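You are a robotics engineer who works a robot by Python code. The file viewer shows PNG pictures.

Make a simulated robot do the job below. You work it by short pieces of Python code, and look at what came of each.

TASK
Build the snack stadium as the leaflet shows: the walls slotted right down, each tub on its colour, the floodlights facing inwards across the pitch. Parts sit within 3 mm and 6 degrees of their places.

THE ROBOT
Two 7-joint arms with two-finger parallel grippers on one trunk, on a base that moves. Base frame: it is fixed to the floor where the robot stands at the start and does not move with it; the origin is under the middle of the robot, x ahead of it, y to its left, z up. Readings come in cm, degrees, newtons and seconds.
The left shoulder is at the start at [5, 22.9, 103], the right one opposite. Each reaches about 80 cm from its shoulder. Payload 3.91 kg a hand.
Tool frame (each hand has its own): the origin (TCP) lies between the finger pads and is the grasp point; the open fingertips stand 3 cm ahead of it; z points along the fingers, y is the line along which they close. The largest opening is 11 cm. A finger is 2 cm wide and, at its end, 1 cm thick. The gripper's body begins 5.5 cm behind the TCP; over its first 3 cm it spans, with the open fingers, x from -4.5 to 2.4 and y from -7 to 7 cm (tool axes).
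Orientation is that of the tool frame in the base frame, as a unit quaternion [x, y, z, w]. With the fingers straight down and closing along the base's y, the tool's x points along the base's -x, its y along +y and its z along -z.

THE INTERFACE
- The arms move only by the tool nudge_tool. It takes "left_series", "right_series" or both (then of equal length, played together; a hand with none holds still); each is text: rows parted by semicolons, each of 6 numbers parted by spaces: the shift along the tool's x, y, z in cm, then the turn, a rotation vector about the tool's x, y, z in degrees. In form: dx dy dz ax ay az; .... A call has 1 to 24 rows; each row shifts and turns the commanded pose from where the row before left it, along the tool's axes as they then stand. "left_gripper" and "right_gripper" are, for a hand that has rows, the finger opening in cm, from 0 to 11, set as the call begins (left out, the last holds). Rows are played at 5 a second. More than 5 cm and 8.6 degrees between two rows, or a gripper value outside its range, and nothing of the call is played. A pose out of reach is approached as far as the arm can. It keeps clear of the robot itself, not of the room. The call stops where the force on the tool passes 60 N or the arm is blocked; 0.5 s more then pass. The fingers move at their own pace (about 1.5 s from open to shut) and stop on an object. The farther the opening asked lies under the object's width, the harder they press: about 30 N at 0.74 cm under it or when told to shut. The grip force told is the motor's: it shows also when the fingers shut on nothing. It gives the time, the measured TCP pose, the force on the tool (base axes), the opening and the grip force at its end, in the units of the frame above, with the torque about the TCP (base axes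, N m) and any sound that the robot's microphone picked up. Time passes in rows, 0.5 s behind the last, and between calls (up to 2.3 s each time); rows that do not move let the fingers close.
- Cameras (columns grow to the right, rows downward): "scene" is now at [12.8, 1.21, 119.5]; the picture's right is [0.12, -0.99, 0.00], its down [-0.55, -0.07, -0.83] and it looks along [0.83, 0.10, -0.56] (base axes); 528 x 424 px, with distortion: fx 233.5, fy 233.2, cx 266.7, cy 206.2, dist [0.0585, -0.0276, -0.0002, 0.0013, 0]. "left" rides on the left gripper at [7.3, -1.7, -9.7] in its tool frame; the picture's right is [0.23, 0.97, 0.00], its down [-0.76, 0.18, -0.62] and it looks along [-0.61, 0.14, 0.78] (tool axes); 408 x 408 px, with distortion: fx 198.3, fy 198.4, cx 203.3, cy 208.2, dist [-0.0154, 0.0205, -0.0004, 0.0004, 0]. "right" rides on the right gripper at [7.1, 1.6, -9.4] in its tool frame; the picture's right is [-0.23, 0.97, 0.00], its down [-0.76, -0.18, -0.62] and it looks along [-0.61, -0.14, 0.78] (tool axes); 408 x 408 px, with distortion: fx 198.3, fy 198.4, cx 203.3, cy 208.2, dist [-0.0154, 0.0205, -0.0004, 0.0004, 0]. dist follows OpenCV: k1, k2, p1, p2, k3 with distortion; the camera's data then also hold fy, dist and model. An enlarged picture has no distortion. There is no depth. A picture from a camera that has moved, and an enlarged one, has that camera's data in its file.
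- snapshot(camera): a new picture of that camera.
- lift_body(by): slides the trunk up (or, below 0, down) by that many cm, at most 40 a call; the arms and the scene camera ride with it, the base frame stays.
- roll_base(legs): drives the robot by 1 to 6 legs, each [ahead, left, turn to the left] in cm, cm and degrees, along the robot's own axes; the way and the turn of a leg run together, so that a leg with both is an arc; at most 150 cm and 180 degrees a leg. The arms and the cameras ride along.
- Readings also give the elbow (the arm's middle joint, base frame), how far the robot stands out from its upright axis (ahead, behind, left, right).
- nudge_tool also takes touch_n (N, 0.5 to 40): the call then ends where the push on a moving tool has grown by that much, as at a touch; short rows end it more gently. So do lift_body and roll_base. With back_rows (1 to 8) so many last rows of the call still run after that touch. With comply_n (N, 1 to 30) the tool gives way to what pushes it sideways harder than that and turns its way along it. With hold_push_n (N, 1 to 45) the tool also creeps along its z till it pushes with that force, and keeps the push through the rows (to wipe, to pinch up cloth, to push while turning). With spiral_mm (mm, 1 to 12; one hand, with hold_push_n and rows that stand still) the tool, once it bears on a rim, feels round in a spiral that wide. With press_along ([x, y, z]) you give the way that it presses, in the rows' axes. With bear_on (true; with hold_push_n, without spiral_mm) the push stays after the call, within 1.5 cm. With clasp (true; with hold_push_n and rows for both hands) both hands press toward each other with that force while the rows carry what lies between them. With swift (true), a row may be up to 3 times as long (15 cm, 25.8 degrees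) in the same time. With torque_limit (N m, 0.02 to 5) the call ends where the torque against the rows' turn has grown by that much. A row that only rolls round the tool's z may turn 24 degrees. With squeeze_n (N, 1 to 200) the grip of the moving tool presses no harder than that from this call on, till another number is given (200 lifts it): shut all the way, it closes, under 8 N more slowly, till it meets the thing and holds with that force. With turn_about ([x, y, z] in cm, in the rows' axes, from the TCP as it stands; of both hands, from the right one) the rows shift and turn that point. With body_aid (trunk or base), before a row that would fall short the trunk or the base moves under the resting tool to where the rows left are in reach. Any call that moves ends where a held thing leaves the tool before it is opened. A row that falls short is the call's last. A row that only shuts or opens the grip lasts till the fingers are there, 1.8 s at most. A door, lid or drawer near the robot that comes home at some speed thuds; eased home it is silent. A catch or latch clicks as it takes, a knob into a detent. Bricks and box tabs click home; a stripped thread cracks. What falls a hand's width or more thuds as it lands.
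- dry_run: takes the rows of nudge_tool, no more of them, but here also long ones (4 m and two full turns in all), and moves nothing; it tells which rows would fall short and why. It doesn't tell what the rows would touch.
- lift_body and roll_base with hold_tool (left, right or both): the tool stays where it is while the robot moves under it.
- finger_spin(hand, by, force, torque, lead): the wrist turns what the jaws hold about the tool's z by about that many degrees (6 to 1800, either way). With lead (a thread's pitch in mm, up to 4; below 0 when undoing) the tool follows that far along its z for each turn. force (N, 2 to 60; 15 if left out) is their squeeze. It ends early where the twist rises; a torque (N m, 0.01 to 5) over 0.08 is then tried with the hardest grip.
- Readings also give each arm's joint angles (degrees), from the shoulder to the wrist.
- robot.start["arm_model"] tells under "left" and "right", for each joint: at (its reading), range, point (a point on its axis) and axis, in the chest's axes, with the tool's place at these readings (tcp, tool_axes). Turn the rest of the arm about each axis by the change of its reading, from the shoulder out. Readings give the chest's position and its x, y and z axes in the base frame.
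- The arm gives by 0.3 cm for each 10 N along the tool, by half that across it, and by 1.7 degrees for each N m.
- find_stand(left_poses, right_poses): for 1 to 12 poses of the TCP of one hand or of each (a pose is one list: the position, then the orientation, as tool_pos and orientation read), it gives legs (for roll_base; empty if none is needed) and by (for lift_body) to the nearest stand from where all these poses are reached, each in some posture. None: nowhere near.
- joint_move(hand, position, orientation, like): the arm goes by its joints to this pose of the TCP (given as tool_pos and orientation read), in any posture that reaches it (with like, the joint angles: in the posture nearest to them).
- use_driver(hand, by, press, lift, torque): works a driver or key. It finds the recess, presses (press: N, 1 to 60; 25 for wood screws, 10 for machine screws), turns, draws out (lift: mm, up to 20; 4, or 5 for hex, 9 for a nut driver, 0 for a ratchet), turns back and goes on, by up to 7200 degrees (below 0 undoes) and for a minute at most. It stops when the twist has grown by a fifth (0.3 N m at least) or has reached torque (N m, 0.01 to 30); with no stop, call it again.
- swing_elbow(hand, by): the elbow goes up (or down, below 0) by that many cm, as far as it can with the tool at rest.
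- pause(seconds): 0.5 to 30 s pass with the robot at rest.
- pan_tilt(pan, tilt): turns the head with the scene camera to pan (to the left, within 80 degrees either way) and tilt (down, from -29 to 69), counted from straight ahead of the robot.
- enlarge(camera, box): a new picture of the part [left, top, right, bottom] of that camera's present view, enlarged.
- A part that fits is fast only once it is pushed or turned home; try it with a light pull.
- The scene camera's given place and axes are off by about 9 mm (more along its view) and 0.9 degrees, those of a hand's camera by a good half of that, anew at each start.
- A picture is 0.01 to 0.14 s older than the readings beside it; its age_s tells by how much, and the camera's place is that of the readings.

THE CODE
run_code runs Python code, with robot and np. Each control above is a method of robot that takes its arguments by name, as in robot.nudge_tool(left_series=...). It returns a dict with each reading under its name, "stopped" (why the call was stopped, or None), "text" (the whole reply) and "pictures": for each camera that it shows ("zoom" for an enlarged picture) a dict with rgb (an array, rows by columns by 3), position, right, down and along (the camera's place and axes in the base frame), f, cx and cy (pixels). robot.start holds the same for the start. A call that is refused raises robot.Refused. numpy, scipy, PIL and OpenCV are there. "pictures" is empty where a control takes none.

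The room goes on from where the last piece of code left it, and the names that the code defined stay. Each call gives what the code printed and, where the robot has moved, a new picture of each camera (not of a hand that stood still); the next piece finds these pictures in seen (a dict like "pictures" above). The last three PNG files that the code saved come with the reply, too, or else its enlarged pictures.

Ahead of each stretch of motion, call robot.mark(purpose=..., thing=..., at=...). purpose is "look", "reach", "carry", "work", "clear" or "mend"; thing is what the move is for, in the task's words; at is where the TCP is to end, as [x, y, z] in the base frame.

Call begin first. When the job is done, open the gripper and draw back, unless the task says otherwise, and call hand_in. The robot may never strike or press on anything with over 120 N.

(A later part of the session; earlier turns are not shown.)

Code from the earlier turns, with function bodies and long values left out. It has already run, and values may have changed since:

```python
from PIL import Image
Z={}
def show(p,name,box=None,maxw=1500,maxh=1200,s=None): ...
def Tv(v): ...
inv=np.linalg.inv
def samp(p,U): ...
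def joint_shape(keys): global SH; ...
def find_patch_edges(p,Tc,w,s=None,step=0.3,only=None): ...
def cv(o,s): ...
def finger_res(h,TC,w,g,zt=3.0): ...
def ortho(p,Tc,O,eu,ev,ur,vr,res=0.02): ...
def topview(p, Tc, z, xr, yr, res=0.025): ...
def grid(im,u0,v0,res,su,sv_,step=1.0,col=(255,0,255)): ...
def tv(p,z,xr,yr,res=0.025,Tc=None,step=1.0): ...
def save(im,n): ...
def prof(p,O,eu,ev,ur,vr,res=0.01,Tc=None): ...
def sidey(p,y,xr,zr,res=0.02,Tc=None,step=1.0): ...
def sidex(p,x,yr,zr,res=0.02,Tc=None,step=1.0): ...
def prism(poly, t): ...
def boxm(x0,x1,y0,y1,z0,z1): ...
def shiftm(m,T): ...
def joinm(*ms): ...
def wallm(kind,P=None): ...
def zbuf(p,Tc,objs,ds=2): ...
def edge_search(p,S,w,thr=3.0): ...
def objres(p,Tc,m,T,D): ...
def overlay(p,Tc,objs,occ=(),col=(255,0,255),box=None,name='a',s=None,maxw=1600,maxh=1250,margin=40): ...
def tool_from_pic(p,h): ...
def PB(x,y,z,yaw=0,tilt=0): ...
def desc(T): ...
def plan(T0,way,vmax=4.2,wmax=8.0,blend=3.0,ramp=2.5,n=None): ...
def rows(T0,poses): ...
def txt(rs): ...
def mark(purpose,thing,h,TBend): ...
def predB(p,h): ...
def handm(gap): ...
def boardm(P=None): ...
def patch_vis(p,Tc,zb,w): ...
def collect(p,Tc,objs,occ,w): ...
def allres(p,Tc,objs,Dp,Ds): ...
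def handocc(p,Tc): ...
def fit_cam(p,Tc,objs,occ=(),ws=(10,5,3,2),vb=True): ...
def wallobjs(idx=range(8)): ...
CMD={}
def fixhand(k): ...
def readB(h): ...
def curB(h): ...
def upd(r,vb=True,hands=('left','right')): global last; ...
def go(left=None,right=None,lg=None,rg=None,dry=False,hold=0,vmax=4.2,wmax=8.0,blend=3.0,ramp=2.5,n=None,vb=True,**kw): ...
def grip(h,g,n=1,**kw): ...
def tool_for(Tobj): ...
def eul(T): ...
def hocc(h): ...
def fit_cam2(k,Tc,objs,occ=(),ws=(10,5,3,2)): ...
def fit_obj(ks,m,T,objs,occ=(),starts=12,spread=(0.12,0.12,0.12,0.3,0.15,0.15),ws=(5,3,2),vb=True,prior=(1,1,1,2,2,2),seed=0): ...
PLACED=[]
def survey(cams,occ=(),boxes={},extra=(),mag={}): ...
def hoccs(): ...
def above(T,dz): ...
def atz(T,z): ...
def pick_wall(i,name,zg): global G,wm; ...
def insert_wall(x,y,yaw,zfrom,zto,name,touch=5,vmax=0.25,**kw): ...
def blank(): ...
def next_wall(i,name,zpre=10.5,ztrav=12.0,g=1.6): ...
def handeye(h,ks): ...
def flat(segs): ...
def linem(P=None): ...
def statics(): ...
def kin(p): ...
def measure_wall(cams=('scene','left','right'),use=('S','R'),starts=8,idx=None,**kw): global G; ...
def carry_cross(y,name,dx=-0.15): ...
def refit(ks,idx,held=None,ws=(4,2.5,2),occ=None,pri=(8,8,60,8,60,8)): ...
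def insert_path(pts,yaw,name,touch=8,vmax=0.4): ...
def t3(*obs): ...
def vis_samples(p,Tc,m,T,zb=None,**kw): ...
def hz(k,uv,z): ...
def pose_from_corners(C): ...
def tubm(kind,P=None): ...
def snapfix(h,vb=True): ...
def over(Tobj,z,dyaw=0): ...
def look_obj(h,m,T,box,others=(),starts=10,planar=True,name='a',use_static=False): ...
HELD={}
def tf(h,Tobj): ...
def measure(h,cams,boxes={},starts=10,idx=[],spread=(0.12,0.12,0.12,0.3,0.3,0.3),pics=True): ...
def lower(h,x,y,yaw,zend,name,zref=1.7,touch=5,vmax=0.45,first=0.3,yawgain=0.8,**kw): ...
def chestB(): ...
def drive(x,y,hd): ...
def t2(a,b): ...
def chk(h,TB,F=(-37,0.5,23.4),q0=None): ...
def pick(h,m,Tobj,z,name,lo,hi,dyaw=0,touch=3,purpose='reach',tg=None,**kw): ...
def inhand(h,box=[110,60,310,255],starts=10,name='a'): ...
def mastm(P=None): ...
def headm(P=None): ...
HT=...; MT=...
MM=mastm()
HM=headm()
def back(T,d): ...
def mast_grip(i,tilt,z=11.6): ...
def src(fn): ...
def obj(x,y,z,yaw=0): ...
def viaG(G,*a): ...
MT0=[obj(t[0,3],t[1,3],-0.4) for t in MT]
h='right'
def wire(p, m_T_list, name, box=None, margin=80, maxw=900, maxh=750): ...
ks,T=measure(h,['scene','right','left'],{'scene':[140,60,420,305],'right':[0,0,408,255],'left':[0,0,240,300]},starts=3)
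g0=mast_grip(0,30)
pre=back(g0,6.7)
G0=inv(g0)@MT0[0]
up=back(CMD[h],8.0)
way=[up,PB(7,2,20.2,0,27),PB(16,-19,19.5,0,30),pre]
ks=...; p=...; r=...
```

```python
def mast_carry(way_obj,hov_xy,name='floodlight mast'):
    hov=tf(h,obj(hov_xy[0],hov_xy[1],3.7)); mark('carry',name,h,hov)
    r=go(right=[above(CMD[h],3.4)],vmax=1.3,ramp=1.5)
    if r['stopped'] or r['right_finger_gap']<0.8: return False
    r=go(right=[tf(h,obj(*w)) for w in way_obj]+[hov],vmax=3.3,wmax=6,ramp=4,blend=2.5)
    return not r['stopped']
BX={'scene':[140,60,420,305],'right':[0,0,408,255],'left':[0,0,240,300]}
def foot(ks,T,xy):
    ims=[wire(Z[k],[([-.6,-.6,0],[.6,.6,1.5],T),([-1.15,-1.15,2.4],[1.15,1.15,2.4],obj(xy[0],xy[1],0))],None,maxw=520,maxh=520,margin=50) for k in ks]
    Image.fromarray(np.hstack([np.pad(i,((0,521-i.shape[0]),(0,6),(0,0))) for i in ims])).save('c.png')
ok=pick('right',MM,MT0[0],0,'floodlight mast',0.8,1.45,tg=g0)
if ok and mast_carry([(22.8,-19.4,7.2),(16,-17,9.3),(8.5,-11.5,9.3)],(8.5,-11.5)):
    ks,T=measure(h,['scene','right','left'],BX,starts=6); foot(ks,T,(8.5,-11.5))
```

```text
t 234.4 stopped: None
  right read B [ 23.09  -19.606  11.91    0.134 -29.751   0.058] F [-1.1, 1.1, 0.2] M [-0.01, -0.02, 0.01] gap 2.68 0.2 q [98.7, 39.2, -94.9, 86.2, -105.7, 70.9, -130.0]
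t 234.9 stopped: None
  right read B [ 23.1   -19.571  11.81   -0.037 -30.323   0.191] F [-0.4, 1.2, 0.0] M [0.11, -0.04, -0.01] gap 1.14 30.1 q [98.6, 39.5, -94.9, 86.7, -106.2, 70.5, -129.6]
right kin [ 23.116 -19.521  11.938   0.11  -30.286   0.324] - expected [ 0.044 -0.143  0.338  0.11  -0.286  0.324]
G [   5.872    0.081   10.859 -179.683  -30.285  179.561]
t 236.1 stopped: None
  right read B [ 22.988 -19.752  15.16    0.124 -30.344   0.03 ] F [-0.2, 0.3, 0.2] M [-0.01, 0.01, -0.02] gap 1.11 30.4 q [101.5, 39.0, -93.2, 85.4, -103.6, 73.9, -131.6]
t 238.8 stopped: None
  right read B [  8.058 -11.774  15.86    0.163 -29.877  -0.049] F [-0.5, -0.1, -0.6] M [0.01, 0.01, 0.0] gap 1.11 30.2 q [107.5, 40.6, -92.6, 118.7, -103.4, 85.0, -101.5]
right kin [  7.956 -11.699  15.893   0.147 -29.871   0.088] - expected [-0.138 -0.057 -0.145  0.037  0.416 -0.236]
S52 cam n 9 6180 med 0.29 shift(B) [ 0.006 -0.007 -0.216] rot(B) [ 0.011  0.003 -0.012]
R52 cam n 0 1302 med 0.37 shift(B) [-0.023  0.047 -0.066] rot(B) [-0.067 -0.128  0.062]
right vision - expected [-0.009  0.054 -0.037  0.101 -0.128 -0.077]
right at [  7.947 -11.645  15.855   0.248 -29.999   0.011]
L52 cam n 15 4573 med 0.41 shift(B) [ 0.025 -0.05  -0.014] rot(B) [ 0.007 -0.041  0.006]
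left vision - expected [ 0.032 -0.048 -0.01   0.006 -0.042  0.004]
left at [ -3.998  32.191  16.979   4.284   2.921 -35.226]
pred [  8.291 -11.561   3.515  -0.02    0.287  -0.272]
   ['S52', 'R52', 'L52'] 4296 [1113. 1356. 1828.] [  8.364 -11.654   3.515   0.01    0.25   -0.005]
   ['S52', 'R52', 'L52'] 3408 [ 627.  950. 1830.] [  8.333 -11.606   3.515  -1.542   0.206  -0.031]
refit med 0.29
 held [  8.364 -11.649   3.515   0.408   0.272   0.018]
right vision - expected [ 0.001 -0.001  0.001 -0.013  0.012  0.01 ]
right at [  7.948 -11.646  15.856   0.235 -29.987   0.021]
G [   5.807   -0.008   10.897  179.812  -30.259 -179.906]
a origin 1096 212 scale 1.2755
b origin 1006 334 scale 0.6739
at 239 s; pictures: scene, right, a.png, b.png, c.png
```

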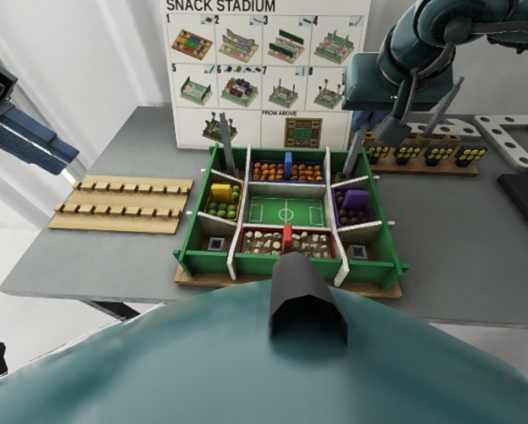

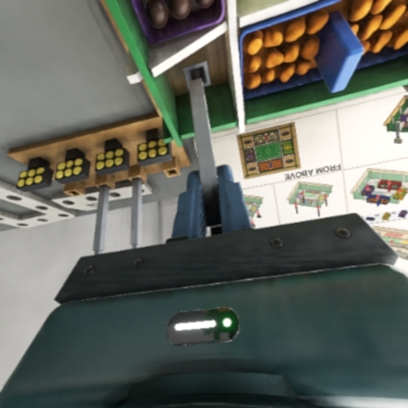

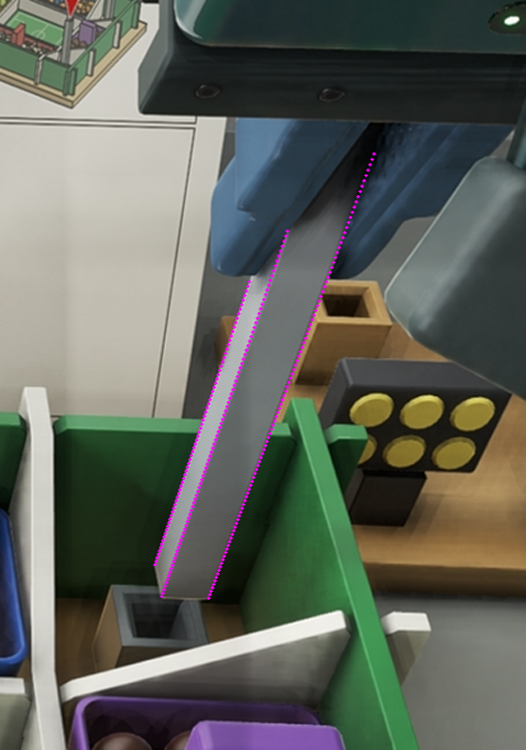

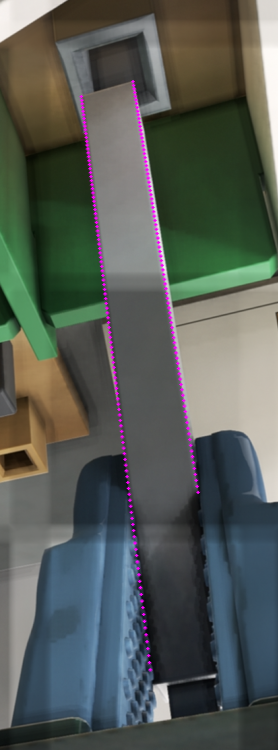

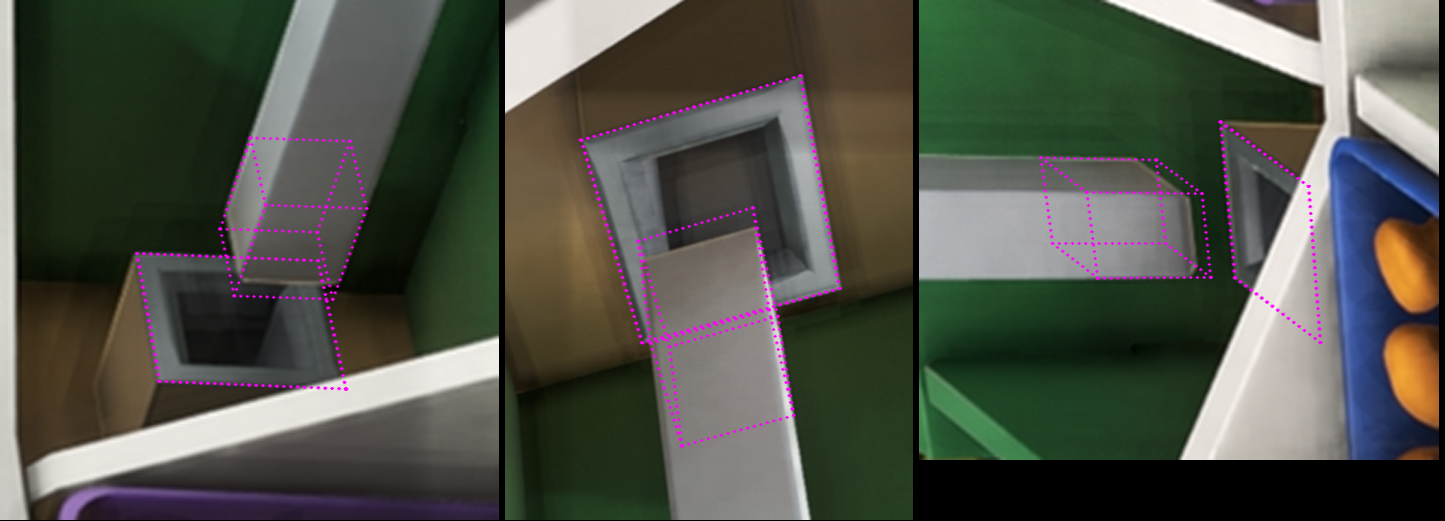

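```python
T=T@Tv([0,0,0.17,0,0,0]); HELD[h][1]=inv(CMD[h])@T
r=lower(h,8.5,-11.5,0,-0.35,'floodlight mast',zref=0.3,touch=6,vmax=0.4,first=0.3)
ks,T=measure(h,['scene','right','left'],BX,starts=2); foot(ks,T,(8.5,-11.5))
```

```text
t 241.9 stopped: stopped in row 12 (right hand): the force on the tool changed by as much as was asked; the commanded pose now lies on the row's line, as far along as the tool got
  right read B [  8.014 -11.526  12.13   -0.046 -30.039  -0.211] F [0.8, -1.1, 1.2] M [0.0, 0.0, 0.01] gap 1.11 30.2 q [103.5, 40.5, -95.2, 120.1, -108.9, 82.6, -99.0]
  >> ["stopped in row 12 (right hand): the force on the tool changed by as much as was asked; the commanded pose now lies on the row's line, as far along as the tool got"]
  !! pose from readings right 0.32
right kin [  8.172 -11.483  12.316   0.31  -29.98   -0.004] - expected [0.158 0.043 0.186 0.355 0.059 0.207]
obj est [  8.588 -11.489   0.145   0.47    0.279  -0.003]
right kin [  8.172 -11.483  12.316   0.31  -29.98   -0.004] - expected [0. 0. 0. 0. 0. 0.]
S53 cam n 10 6130 med 0.29 shift(B) [-0.012  0.009 -0.006] rot(B) [-0.006 -0.01   0.003]
R53 cam n 0 1306 med 0.39 shift(B) [-0.152  0.046 -0.117] rot(B) [ 0.011 -0.055 -0.032]
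right vision - expected [-0.148  0.04  -0.105 -0.039 -0.055  0.013]
right at [  8.024 -11.443  12.211   0.271 -30.035   0.009]
L53 cam n 16 4513 med 0.41 shift(B) [-0.01   0.016 -0.005] rot(B) [-0.01   0.013  0.012]
left vision - expected [-0.011  0.016 -0.006  0.012  0.013 -0.009]
left at [ -4.009  32.207  16.974   4.295   2.934 -35.235]
pred [  8.452 -11.447   0.04    0.438   0.224   0.008]
   ['S53', 'R53', 'L53'] 3446 [ 740. 1226. 1480.] [  8.463 -11.477   0.04   -0.813   0.129  -0.096]
   ['S53', 'R53', 'L53'] 2910 [ 470.  951. 1489.] [  8.429 -11.424   0.04   -1.674   0.163  -0.145]
refit med 0.29
 held [  8.465 -11.466   0.04   -0.123   0.13   -0.071]
right vision - expected [-0.001  0.001 -0.    -0.006 -0.003  0.003]
right at [  8.023 -11.442  12.211   0.265 -30.038   0.012]
G [   5.71    -0.028   10.757 -179.543  -30.168  179.689]
a origin 1079 350 scale 1.5593
b origin 1016 427 scale 0.7404
at 242 s; pictures: scene, right, a.png, b.png, c.png
```

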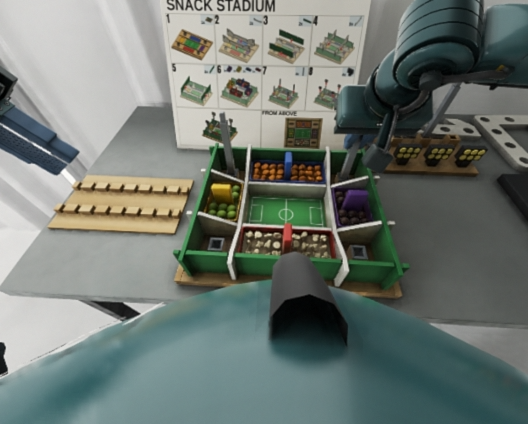

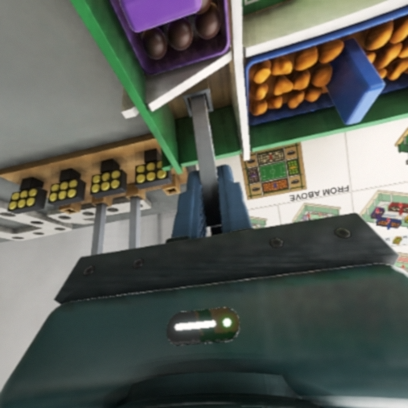

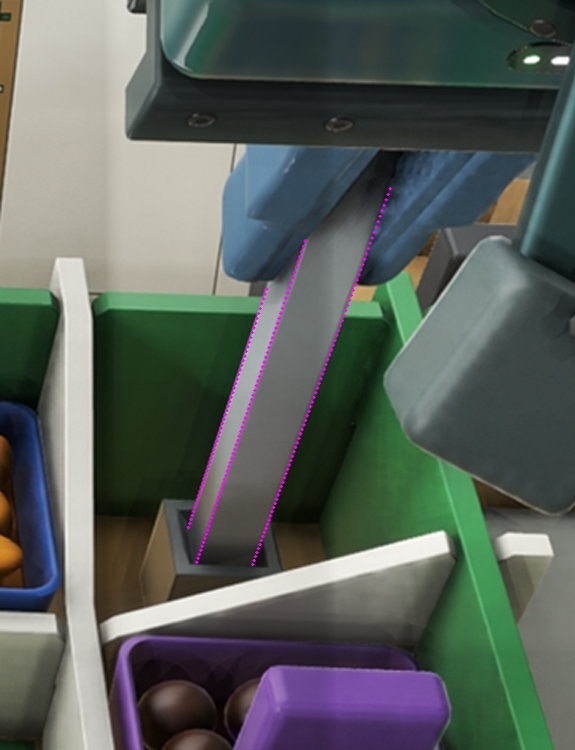

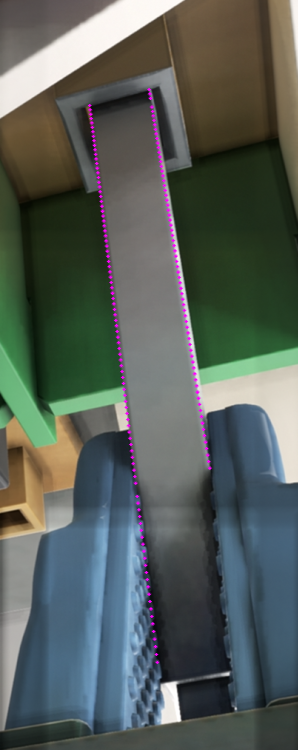

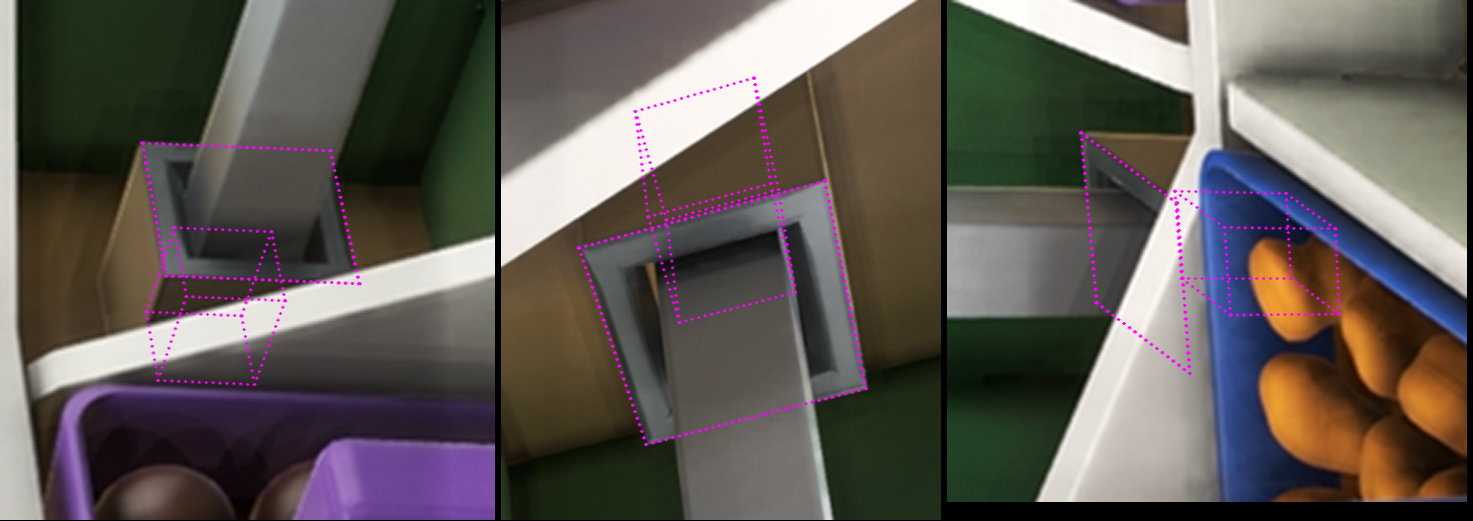

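```python
PLACED.append((MM,T.copy()))
up=back(CMD[h],8.0); print(desc(up))
for tilt in (12,6):
  for i,y in ((1,11.5),(2,-11.5)):
    g=mast_grip(i,tilt); G0=inv(g)@MT0[i]; y0=MT0[i][1,3]
    way=[up,back(g,8.2),g,above(g,3.5),viaG(G0,22.8,y0,7.2),viaG(G0,15,y0,9.3),viaG(G0,-2,-18,9.3),viaG(G0,-8.5,y,9.3),viaG(G0,-8.5,y,0)]
    print(tilt,i,end=' '); r=go(right=way,dry=True)
    for w in (g,way[-2],way[-1]): print('   ',desc(w),chk(h,w,F=(-38.12,1.13,23.5)))
blank()
```

```text
[  4.019 -11.463  19.136   0.265 -30.038   0.012]
12 1 28 rows; every row is in reach
    [ 23.312 -25.779  11.6     0.    -12.      0.   ] (array([  97.,   37.,  -90.,   67.,  -92.,   86., -150.]), np.float64(0.0))
    [ -8.687  11.5    21.3     0.    -12.      0.   ] (array([116.,  -4., -80., 100., -74.,  96., -74.]), np.float64(0.0))
    [ -8.687  11.5    12.      0.    -12.      0.   ] (array([105.,  -5., -87., 107., -86.,  91., -68.]), np.float64(0.0))
12 2 25 rows; every row is in reach
    [ 23.327 -32.187  11.6     0.    -12.      0.   ] (array([  97.,   42.,  -90.,   64.,  -92.,   86., -159.]), np.float64(0.0))
    [ -8.687 -11.5    21.3     0.    -12.      0.   ] (array([120.,  43., -81., 133., -66.,  96., -87.]), np.float64(0.0))
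    [ -8.687 -11.5    12.      0.    -12.      0.   ] (array([109.,  43., -90., 141., -83.,  89., -82.]), np.float64(0.0))
6 1 28 rows; every row is in reach
    [ 23.406 -25.779  11.6     0.     -6.      0.   ] (array([  97.,   33.,  -89.,   59.,  -90.,   92., -154.]), np.float64(0.0))
    [-8.594 11.5   21.3    0.    -6.     0.   ] (array([114.,  -4., -79.,  97., -71.,  97., -77.]), np.float64(0.0))
    [-8.594 11.5   12.     0.    -6.     0.   ] (array([104.,  -4., -87., 104., -82.,  91., -72.]), np.float64(0.0))
6 2 25 rows; every row is in reach
    [ 23.42  -32.187  11.6     0.     -6.      0.   ] (array([  97.,   38.,  -89.,   55.,  -90.,   92., -163.]), np.float64(0.0))
    [ -8.594 -11.5    21.3     0.     -6.      0.   ] (array([118.,  42., -81., 129., -62.,  97., -90.]), np.float64(0.0))
    [ -8.594 -11.5    12.      0.     -6.      0.   ] (array([108.,  43., -90., 138., -78.,  89., -86.]), np.float64(0.0))
at 242 s; pictures: scene, a.png
```

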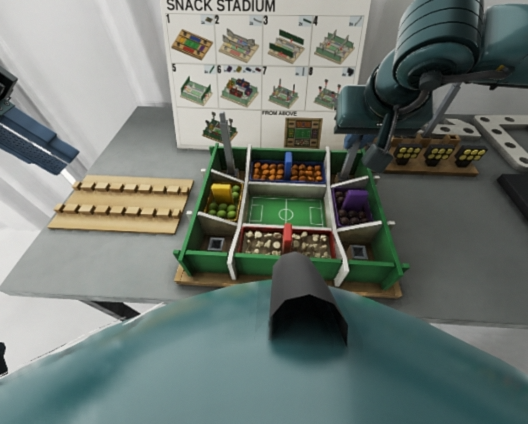

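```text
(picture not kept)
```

```python
print('mast model top',max(f[0][:,2].max() for f in MM['faces']))
g1=mast_grip(1,12); pre=back(g1,7.6)
mark('clear','floodlight mast',h,up)
grip(h,2.7)
mark('reach','floodlight mast',h,pre)
r=go(right=[back(CMD[h],8.5),PB(9,-21,21.5,0,22),PB(18,-25.8,21,0,13),pre],vmax=4.0,wmax=6,ramp=3,blend=2.5)
snapfix(h)
ks=survey(['scene','right'],hoccs(),boxes={'scene':[140,60,470,305],'right':[0,0,408,255]},extra=[(MM,t) for t in MT0[1:3]]+[(HM,t) for t in HT])
Tm=fit_obj(ks,MM,MT[1],statics(),hoccs(),starts=5,vb=2,spread=(0.1,0.1,0.02,0.3,0.3,0.3))
p=Z[ks[1]]; overlay(p,p['TB'],[(MM,Tm)],statics()+handocc(p,p['TB']),name='a',maxw=900,maxh=700,margin=150);
```

```text
mast model top 15.499782309921539
t 242.7 stopped: None
  right read B [  8.011 -11.516  12.12   -0.42  -29.917  -0.128] F [-0.3, 0.9, -0.6] M [-0.02, -0.03, 0.0] gap 2.74 0.1 q [103.5, 40.3, -95.2, 120.0, -108.9, 82.9, -98.4]
t 245.4 stopped: None
  right read B [ 21.594 -25.988  19.03   -0.308 -11.811   0.166] F [-0.5, 0.4, 0.0] M [-0.04, -0.02, -0.01] gap 2.74 0.0 q [105.2, 37.2, -89.8, 67.0, -88.3, 93.0, -150.1]
right kin [ 21.527 -25.97   19.112  -0.182 -11.897   0.29 ] - expected [-0.205 -0.192  0.078 -0.182  0.103  0.29 ]
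S54 cam n 21 7144 med 0.32 shift(B) [ 0.01  -0.021  0.046] rot(B) [0.013 0.009 0.019]
R54 cam n 0 938 med 0.44 shift(B) [-0.077  0.155  0.001] rot(B) [-0.018 -0.009  0.359]
right vision - expected [-0.067  0.214  0.003  0.363 -0.009 -0.018]
right at [ 21.46  -25.756  19.115   0.181 -11.906   0.272]
   ['S54', 'R54'] 2665 [1387. 1278.] [ 23.147 -25.715  -0.024   0.824   0.173   0.127]
   ['S54', 'R54'] 2661 [1459. 1202.] [ 23.172 -25.726  -0.245   0.73    0.061   0.09 ]
a origin 1041 449 scale 0.8816
at 245 s; pictures: scene, right, a.png
```

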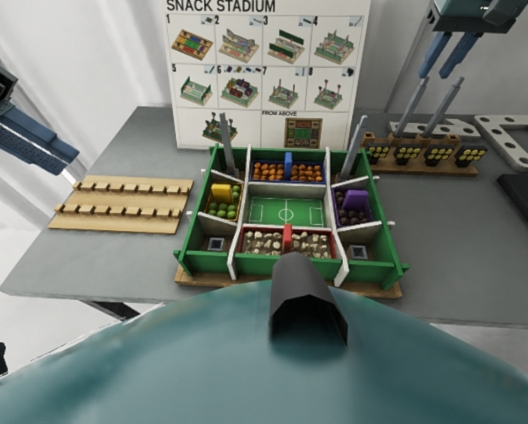

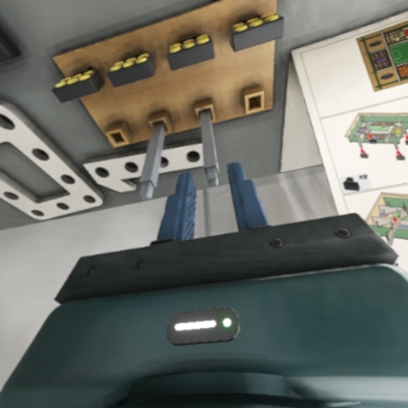

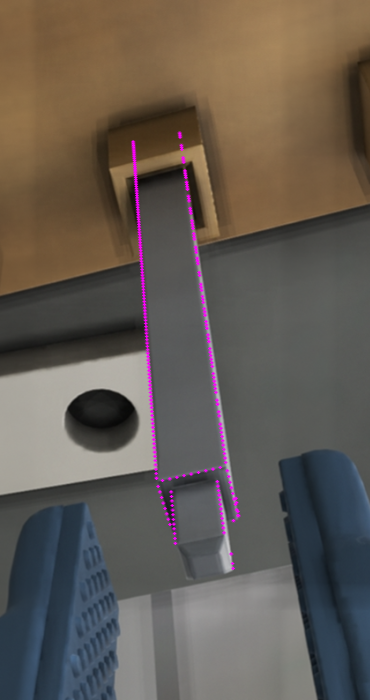

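```python
ok=pick('right',MM,MT0[1],0,'floodlight mast',0.8,1.45,tg=g1)
if ok and mast_carry([(22.8,-25.7,7.2),(16,-24.5,9.3),(0,-16,9.3),(-7.5,0,9.3),(-8.5,11.5,9.3)],(-8.5,11.5)):
    ks,T=measure(h,['scene','right','left'],BX,starts=6); foot(ks,T,(-8.5,11.5))
```

```text
t 249.0 stopped: None
  right read B [ 23.701 -25.974  11.56   -0.714 -11.92   -0.475] F [-0.4, -0.1, -0.4] M [0.01, -0.01, 0.0] gap 2.74 0.0 q [97.8, 35.7, -91.7, 64.6, -91.7, 85.1, -150.5]
t 249.8 stopped: None
  right read B [ 23.708 -25.93   11.57   -0.74  -11.998  -0.227] F [-0.4, 1.1, -0.2] M [0.07, -0.06, 0.0] gap 1.16 30.0 q [97.8, 35.7, -91.7, 64.6, -91.7, 85.1, -150.5]
right kin [ 23.85  -26.035  11.718  -0.628 -12.027  -0.197] - expected [ 0.538 -0.256  0.118 -0.628 -0.027 -0.197]
G [   2.871    0.293   11.777  179.316  -12.024 -179.665]
t 250.9 stopped: None
  right read B [ 23.484 -25.914  14.96   -0.843 -12.014  -0.329] F [-0.3, 0.3, 0.1] M [-0.01, -0.02, 0.0] gap 1.15 29.9 q [100.9, 35.1, -90.6, 63.4, -90.7, 88.7, -151.2]
t 256.0 stopped: None
  right read B [ -8.474  11.355  15.41   -0.843 -12.014  -0.329] F [-0.5, -0.6, -0.1] M [-0.03, 0.01, -0.03] gap 1.15 29.7 q [116.6, -4.3, -89.9, 103.8, -75.9, 86.0, -71.9]
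right kin [ -8.425  11.414  15.625  -0.582 -11.967  -0.253] - expected [-0.276  0.171 -0.193  0.046  0.06  -0.056]
S55 cam n 12 5222 med 0.29 shift(B) [-0.     0.011 -0.106] rot(B) [-0.002 -0.004 -0.013]
R55 cam n 21 4088 med 0.30 shift(B) [ 0.007  0.034 -0.124] rot(B) [-0.012 -0.026 -0.112]
right vision - expected [ 0.008  0.013 -0.119 -0.11  -0.026 -0.012]
right at [ -8.418  11.427  15.505  -0.692 -11.993  -0.265]
L55 cam n 15 4328 med 0.42 shift(B) [ 0.006 -0.014  0.009] rot(B) [ 0.007 -0.021  0.006]
left vision - expected [ 0.01  -0.012  0.011  0.006 -0.021  0.005]
left at [ -3.999  32.195  16.985   4.301   2.913 -35.229]
pred [-8.775 11.67   3.387 -0.077  0.035 -0.066]
   ['S55', 'R55', 'L55'] 1619 [  53.  172. 1395.] [-8.646 11.618  3.263 -0.382 -0.004 -0.933]
   ['S55', 'R55', 'L55'] 1591 [  85.  178. 1328.] [-8.668 11.83   3.241 -0.307  0.095 -0.179]
refit med 0.28
 held [-8.645 11.62   3.28  -0.339  0.005 -0.921]
right vision - expected [-0.004 -0.001  0.004  0.005 -0.     0.005]
right at [ -8.422  11.426  15.509  -0.686 -11.993  -0.26 ]
G [  2.762   0.245  11.915 179.59  -11.996 179.418]
a origin 170 671 scale 1.3587
b origin 1071 519 scale 0.8134
at 256 s; pictures: scene, right, a.png, b.png, c.png
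```

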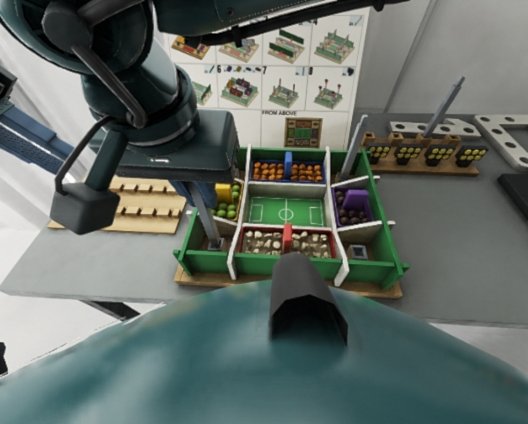

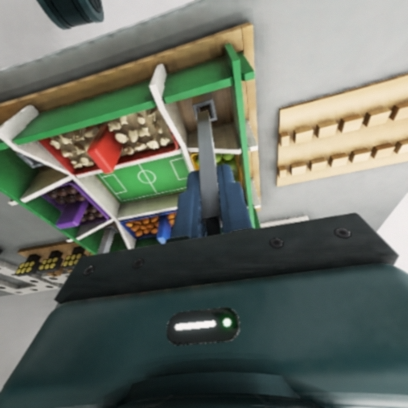

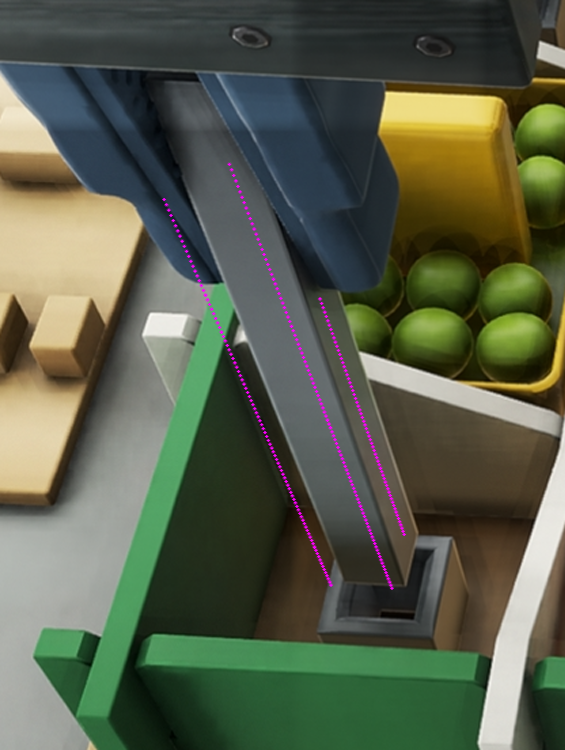

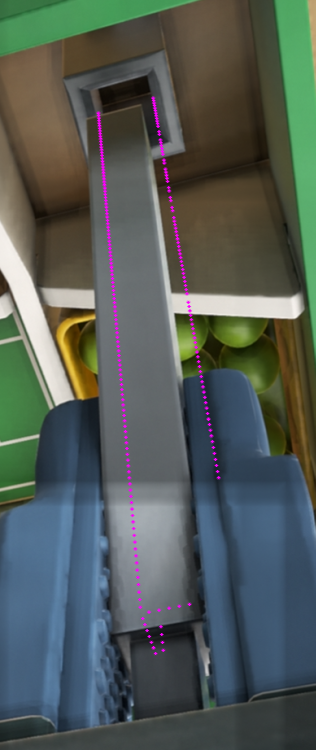

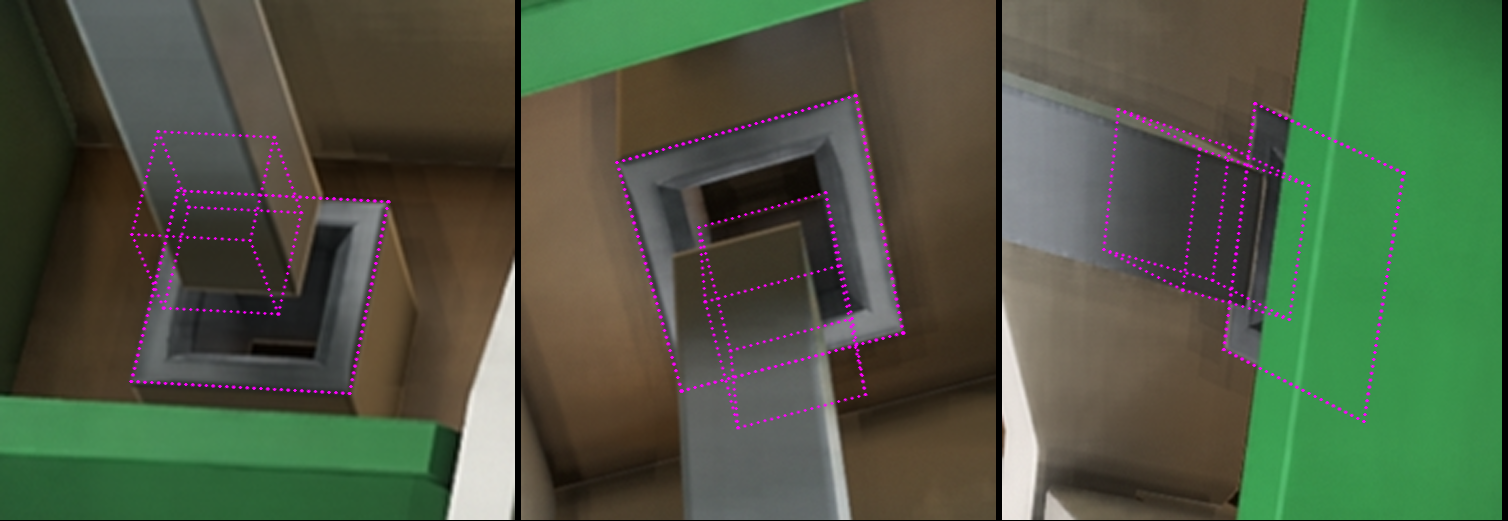

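```python
def centreG(G):
    G=G.copy(); G[1,3]=0; zx=G[:3,2].copy(); zx[1]=0; zx/=np.linalg.norm(zx); y=np.array([0,np.sign(G[1,1]),0.]); G[:3,:3]=np.c_[np.cross(y,zx),y,zx]; return G
T0=CMD[h]@centreG(HELD[h][1])@Tv([0,0,0.25,0,0,0])
T=fit_obj(ks,MM,T0,statics(),hoccs(),starts=8,vb=3,spread=(0.12,0.06,0.12,0.3,0.3,0.3))
T=refit(ks,[],(MM,T),ws=(3,2)); foot(ks,T,(-8.5,11.5))
for k,n in zip(ks,'ab'):
    p=Z[k]; overlay(p,p['TB'],[(MM,T)],statics()+([hocc(h)] if p['cam']!=h else handocc(p,p['TB'])),name=n,maxw=1100,maxh=650,margin=120)
print(eul(inv(CMD[h])@T))
```

```text
['S55', 'R55', 'L55'] 3968 [ 909. 1564. 1495.] [-8.614 11.34   3.5   -0.764 -0.007 -0.416]
   ['S55', 'R55', 'L55'] 3966 [ 909. 1563. 1495.] [-8.615 11.34   3.5   -0.766 -0.007 -0.418]
   ['S55', 'R55', 'L55'] 3924 [ 911. 1514. 1500.] [-8.614 11.34   3.546 -0.771 -0.013 -0.418]
refit med 0.28
 held [-8.615 11.339  3.501 -0.75  -0.01  -0.43 ]
a origin 164 635 scale 1.113
b origin 1056 531 scale 0.7104
[   2.683   -0.037   11.707 -179.991  -11.984  179.823]
at 256 s; pictures: c.png, a.png, b.png
```

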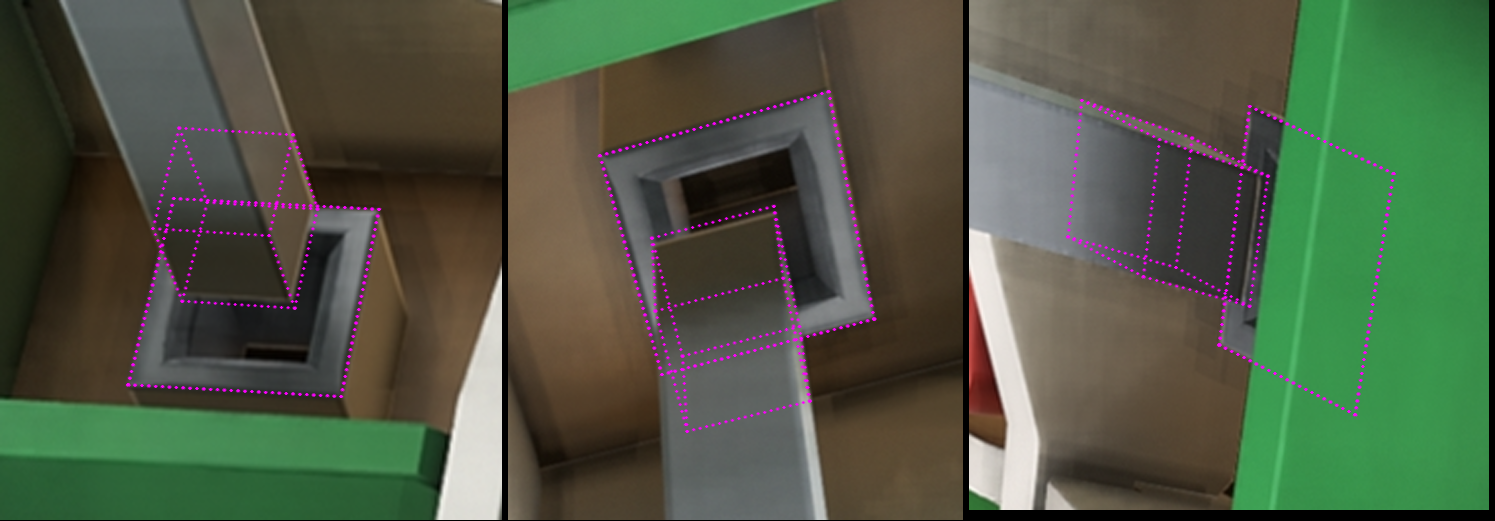

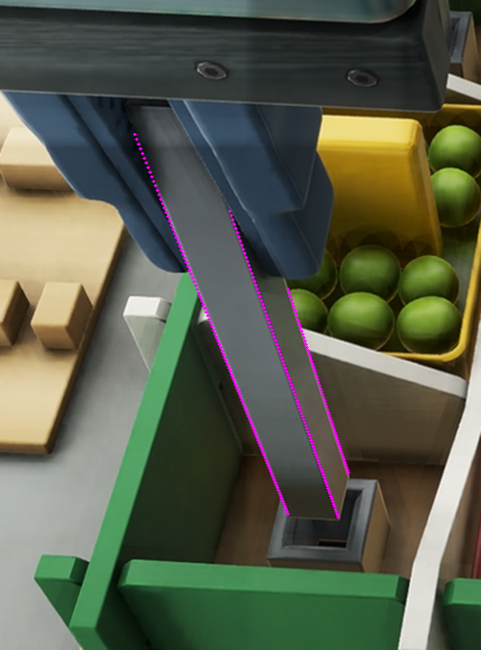

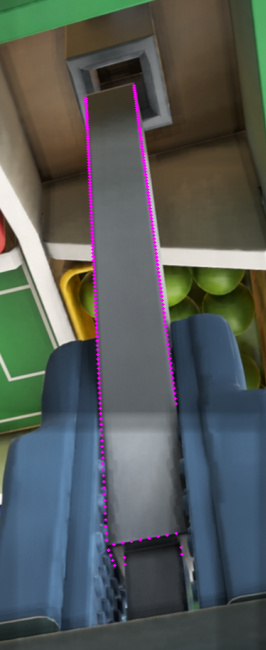

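```python
HELD[h][1]=inv(CMD[h])@T
r=lower(h,-8.5,11.5,0,-0.4,'floodlight mast',zref=0.3,touch=6,vmax=0.4,first=0.3)
ks,T=measure(h,['scene','right','left'],BX,starts=3); foot(ks,T,(-8.5,11.5))
```

```text
t 258.9 stopped: stopped in row 12 (right hand): the force on the tool changed by as much as was asked; the commanded pose now lies on the row's line, as far along as the tool got
  right read B [ -8.29   11.473  11.9    -0.267 -12.021  -0.39 ] F [-0.3, 0.2, -0.3] M [0.02, -0.01, 0.01] gap 1.15 30.0 q [113.5, -5.2, -93.6, 105.5, -79.9, 82.8, -70.4]
  >> ["stopped in row 12 (right hand): the force on the tool changed by as much as was asked; the commanded pose now lies on the row's line, as far along as the tool got"]
  !! pose from readings right 0.31
right kin [ -8.168  11.521  12.024  -0.183 -12.044  -0.173] - expected [ 0.122  0.048  0.124  0.084 -0.023  0.218]
obj est [-8.35  11.449  0.015 -0.228 -0.06  -0.344]
right kin [ -8.168  11.521  12.024  -0.183 -12.044  -0.173] - expected [0. 0. 0. 0. 0. 0.]
S56 cam n 12 5020 med 0.29 shift(B) [-0.003 -0.003 -0.004] rot(B) [ 0.004 -0.003 -0.   ]
R56 cam n 13 3138 med 0.34 shift(B) [-0.085  0.02  -0.01 ] rot(B) [-0.08   0.067 -0.016]
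right vision - expected [-0.097  0.005 -0.02   0.001  0.067 -0.082]
right at [ -8.264  11.526  12.005  -0.181 -11.977  -0.255]
L56 cam n 11 3894 med 0.44 shift(B) [-0.011  0.002 -0.009] rot(B) [-0.006  0.035  0.024]
left vision - expected [-0.014  0.004 -0.013  0.024  0.035 -0.004]
left at [ -4.013  32.199  16.972   4.325   2.948 -35.233]
pred [-8.46  11.437 -0.004 -0.244  0.007 -0.425]
   ['S56', 'R56', 'L56'] 2904 [ 711. 1281.  912.] [-8.469 11.44   0.003 -0.184  0.01  -0.413]
   ['S56', 'R56', 'L56'] 1382 [610. 446. 326.] [-8.507 11.443 -0.154 -0.235  0.942 -0.836]
refit med 0.29
 held [-8.464 11.434  0.007 -0.149 -0.024 -0.441]
right vision - expected [-0.004 -0.002  0.004  0.006 -0.     0.01 ]
right at [ -8.268  11.523  12.009  -0.175 -11.977  -0.245]
G [  2.682  -0.04   11.7   179.921 -11.953 179.816]
a origin 214 762 scale 1.556
b origin 1058 580 scale 0.8661
at 259 s; pictures: scene, right, a.png, b.png, c.png
```

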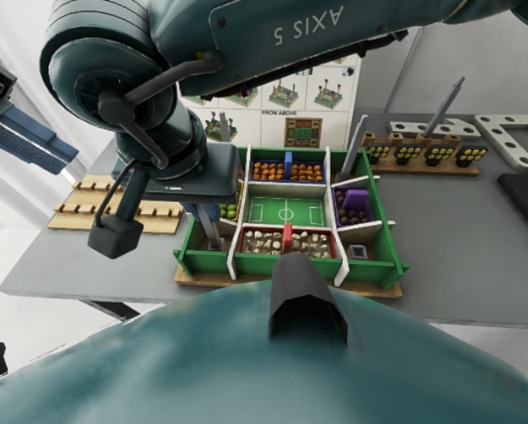

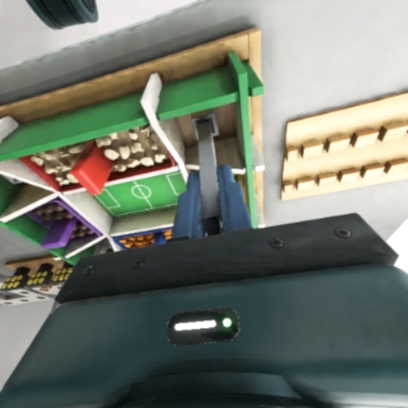

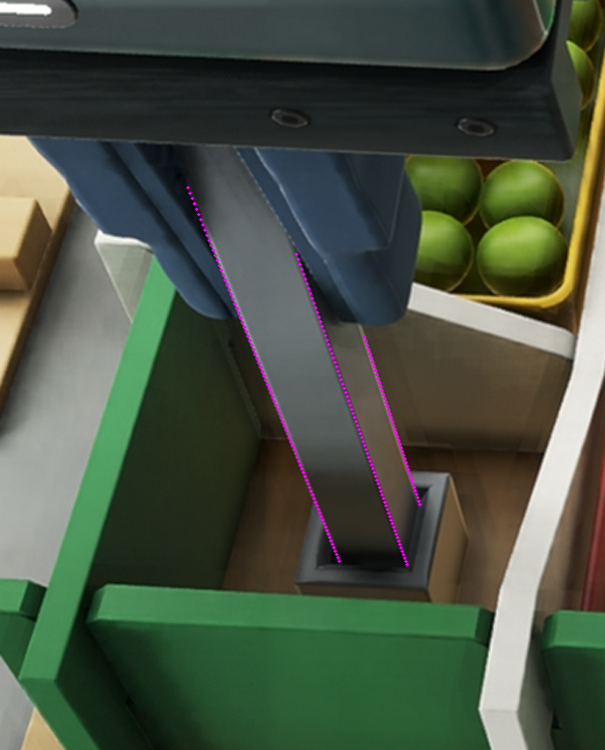

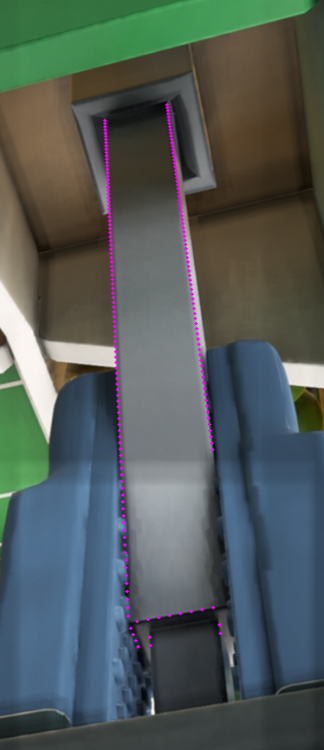

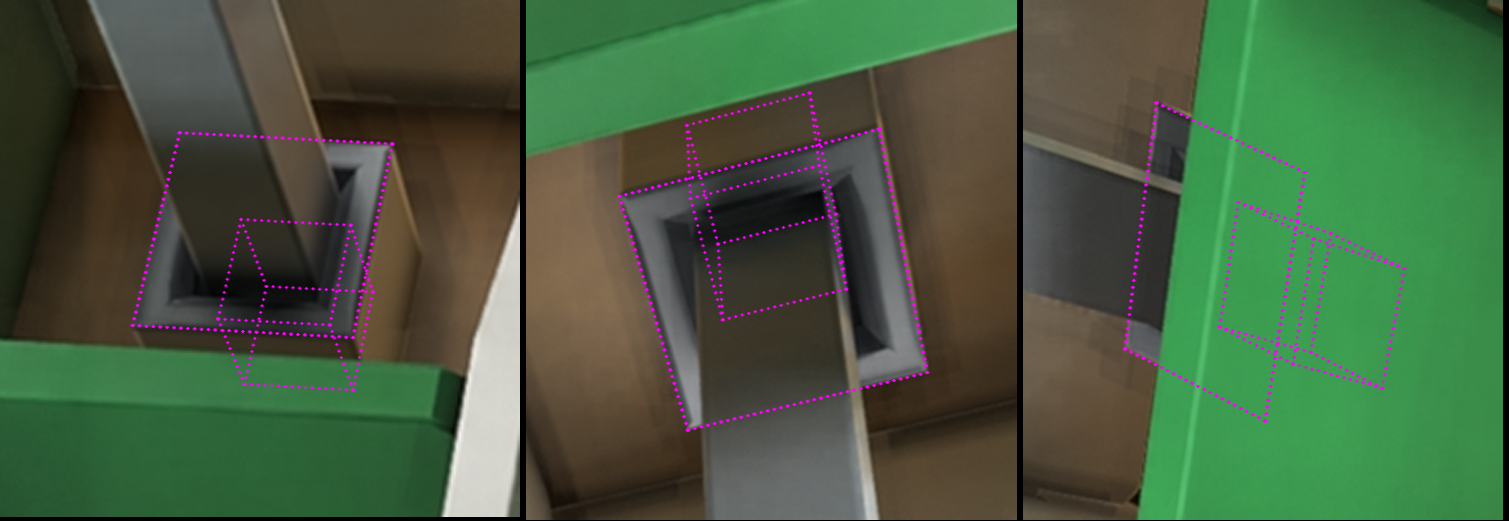

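```python
PLACED.append((MM,T.copy()))
g2=mast_grip(2,12); pre=back(g2,7.6); up=back(CMD[h],9.5)
mark('clear','floodlight mast',h,up)
grip(h,2.7)
mark('reach','floodlight mast',h,pre)
r=go(right=[up,PB(1,-13,22,0,12),PB(18.5,-32.2,21.3,0,12),pre],vmax=4.0,wmax=6,ramp=3,blend=2.5)
snapfix(h)
ks=survey(['scene','right'],hoccs(),boxes={'scene':[140,60,480,305],'right':[0,0,408,255]},extra=[(MM,MT0[2])]+[(HM,t) for t in HT])
p=Z[ks[1]]; overlay(p,p['TB'],[(MM,MT[2])]+[(HM,t) for t in HT],statics()+handocc(p,p['TB']),name='a',maxw=1200,maxh=800,margin=60);
```

```text
t 259.5 stopped: None
  right read B [ -8.29   11.473  11.9    -0.266 -11.908  -0.408] F [-0.2, -0.8, 0.1] M [-0.02, 0.02, -0.01] gap 2.71 0.0 q [113.5, -5.2, -93.6, 105.5, -79.9, 82.8, -70.4]
t 263.9 stopped: None
  right read B [ 21.715 -32.432  19.1     0.292 -11.854  -0.124] F [-0.1, 0.4, 0.5] M [-0.01, 0.02, 0.03] gap 2.71 0.0 q [104.9, 41.8, -89.0, 62.9, -89.4, 93.7, -159.4]
right kin [ 21.866 -32.216  19.37    0.379 -11.976  -0.097] - expected [ 0.119 -0.028  0.336  0.379  0.024 -0.097]
S57 cam n 13 6951 med 0.34 shift(B) [-0.004  0.033 -0.019] rot(B) [-0.048 -0.008 -0.01 ]
R57 cam n 0 540 med 0.47 shift(B) [-1.484  0.106 -0.455] rot(B) [-0.108 -3.26   0.388]
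right vision - expected [-0.976  0.158  0.121  0.422 -3.259 -0.146]
right at [ 20.89  -32.058  19.49    0.801 -15.235  -0.243]
a origin 572 0 scale 0.6999
at 264 s; pictures: scene, right, a.png
```

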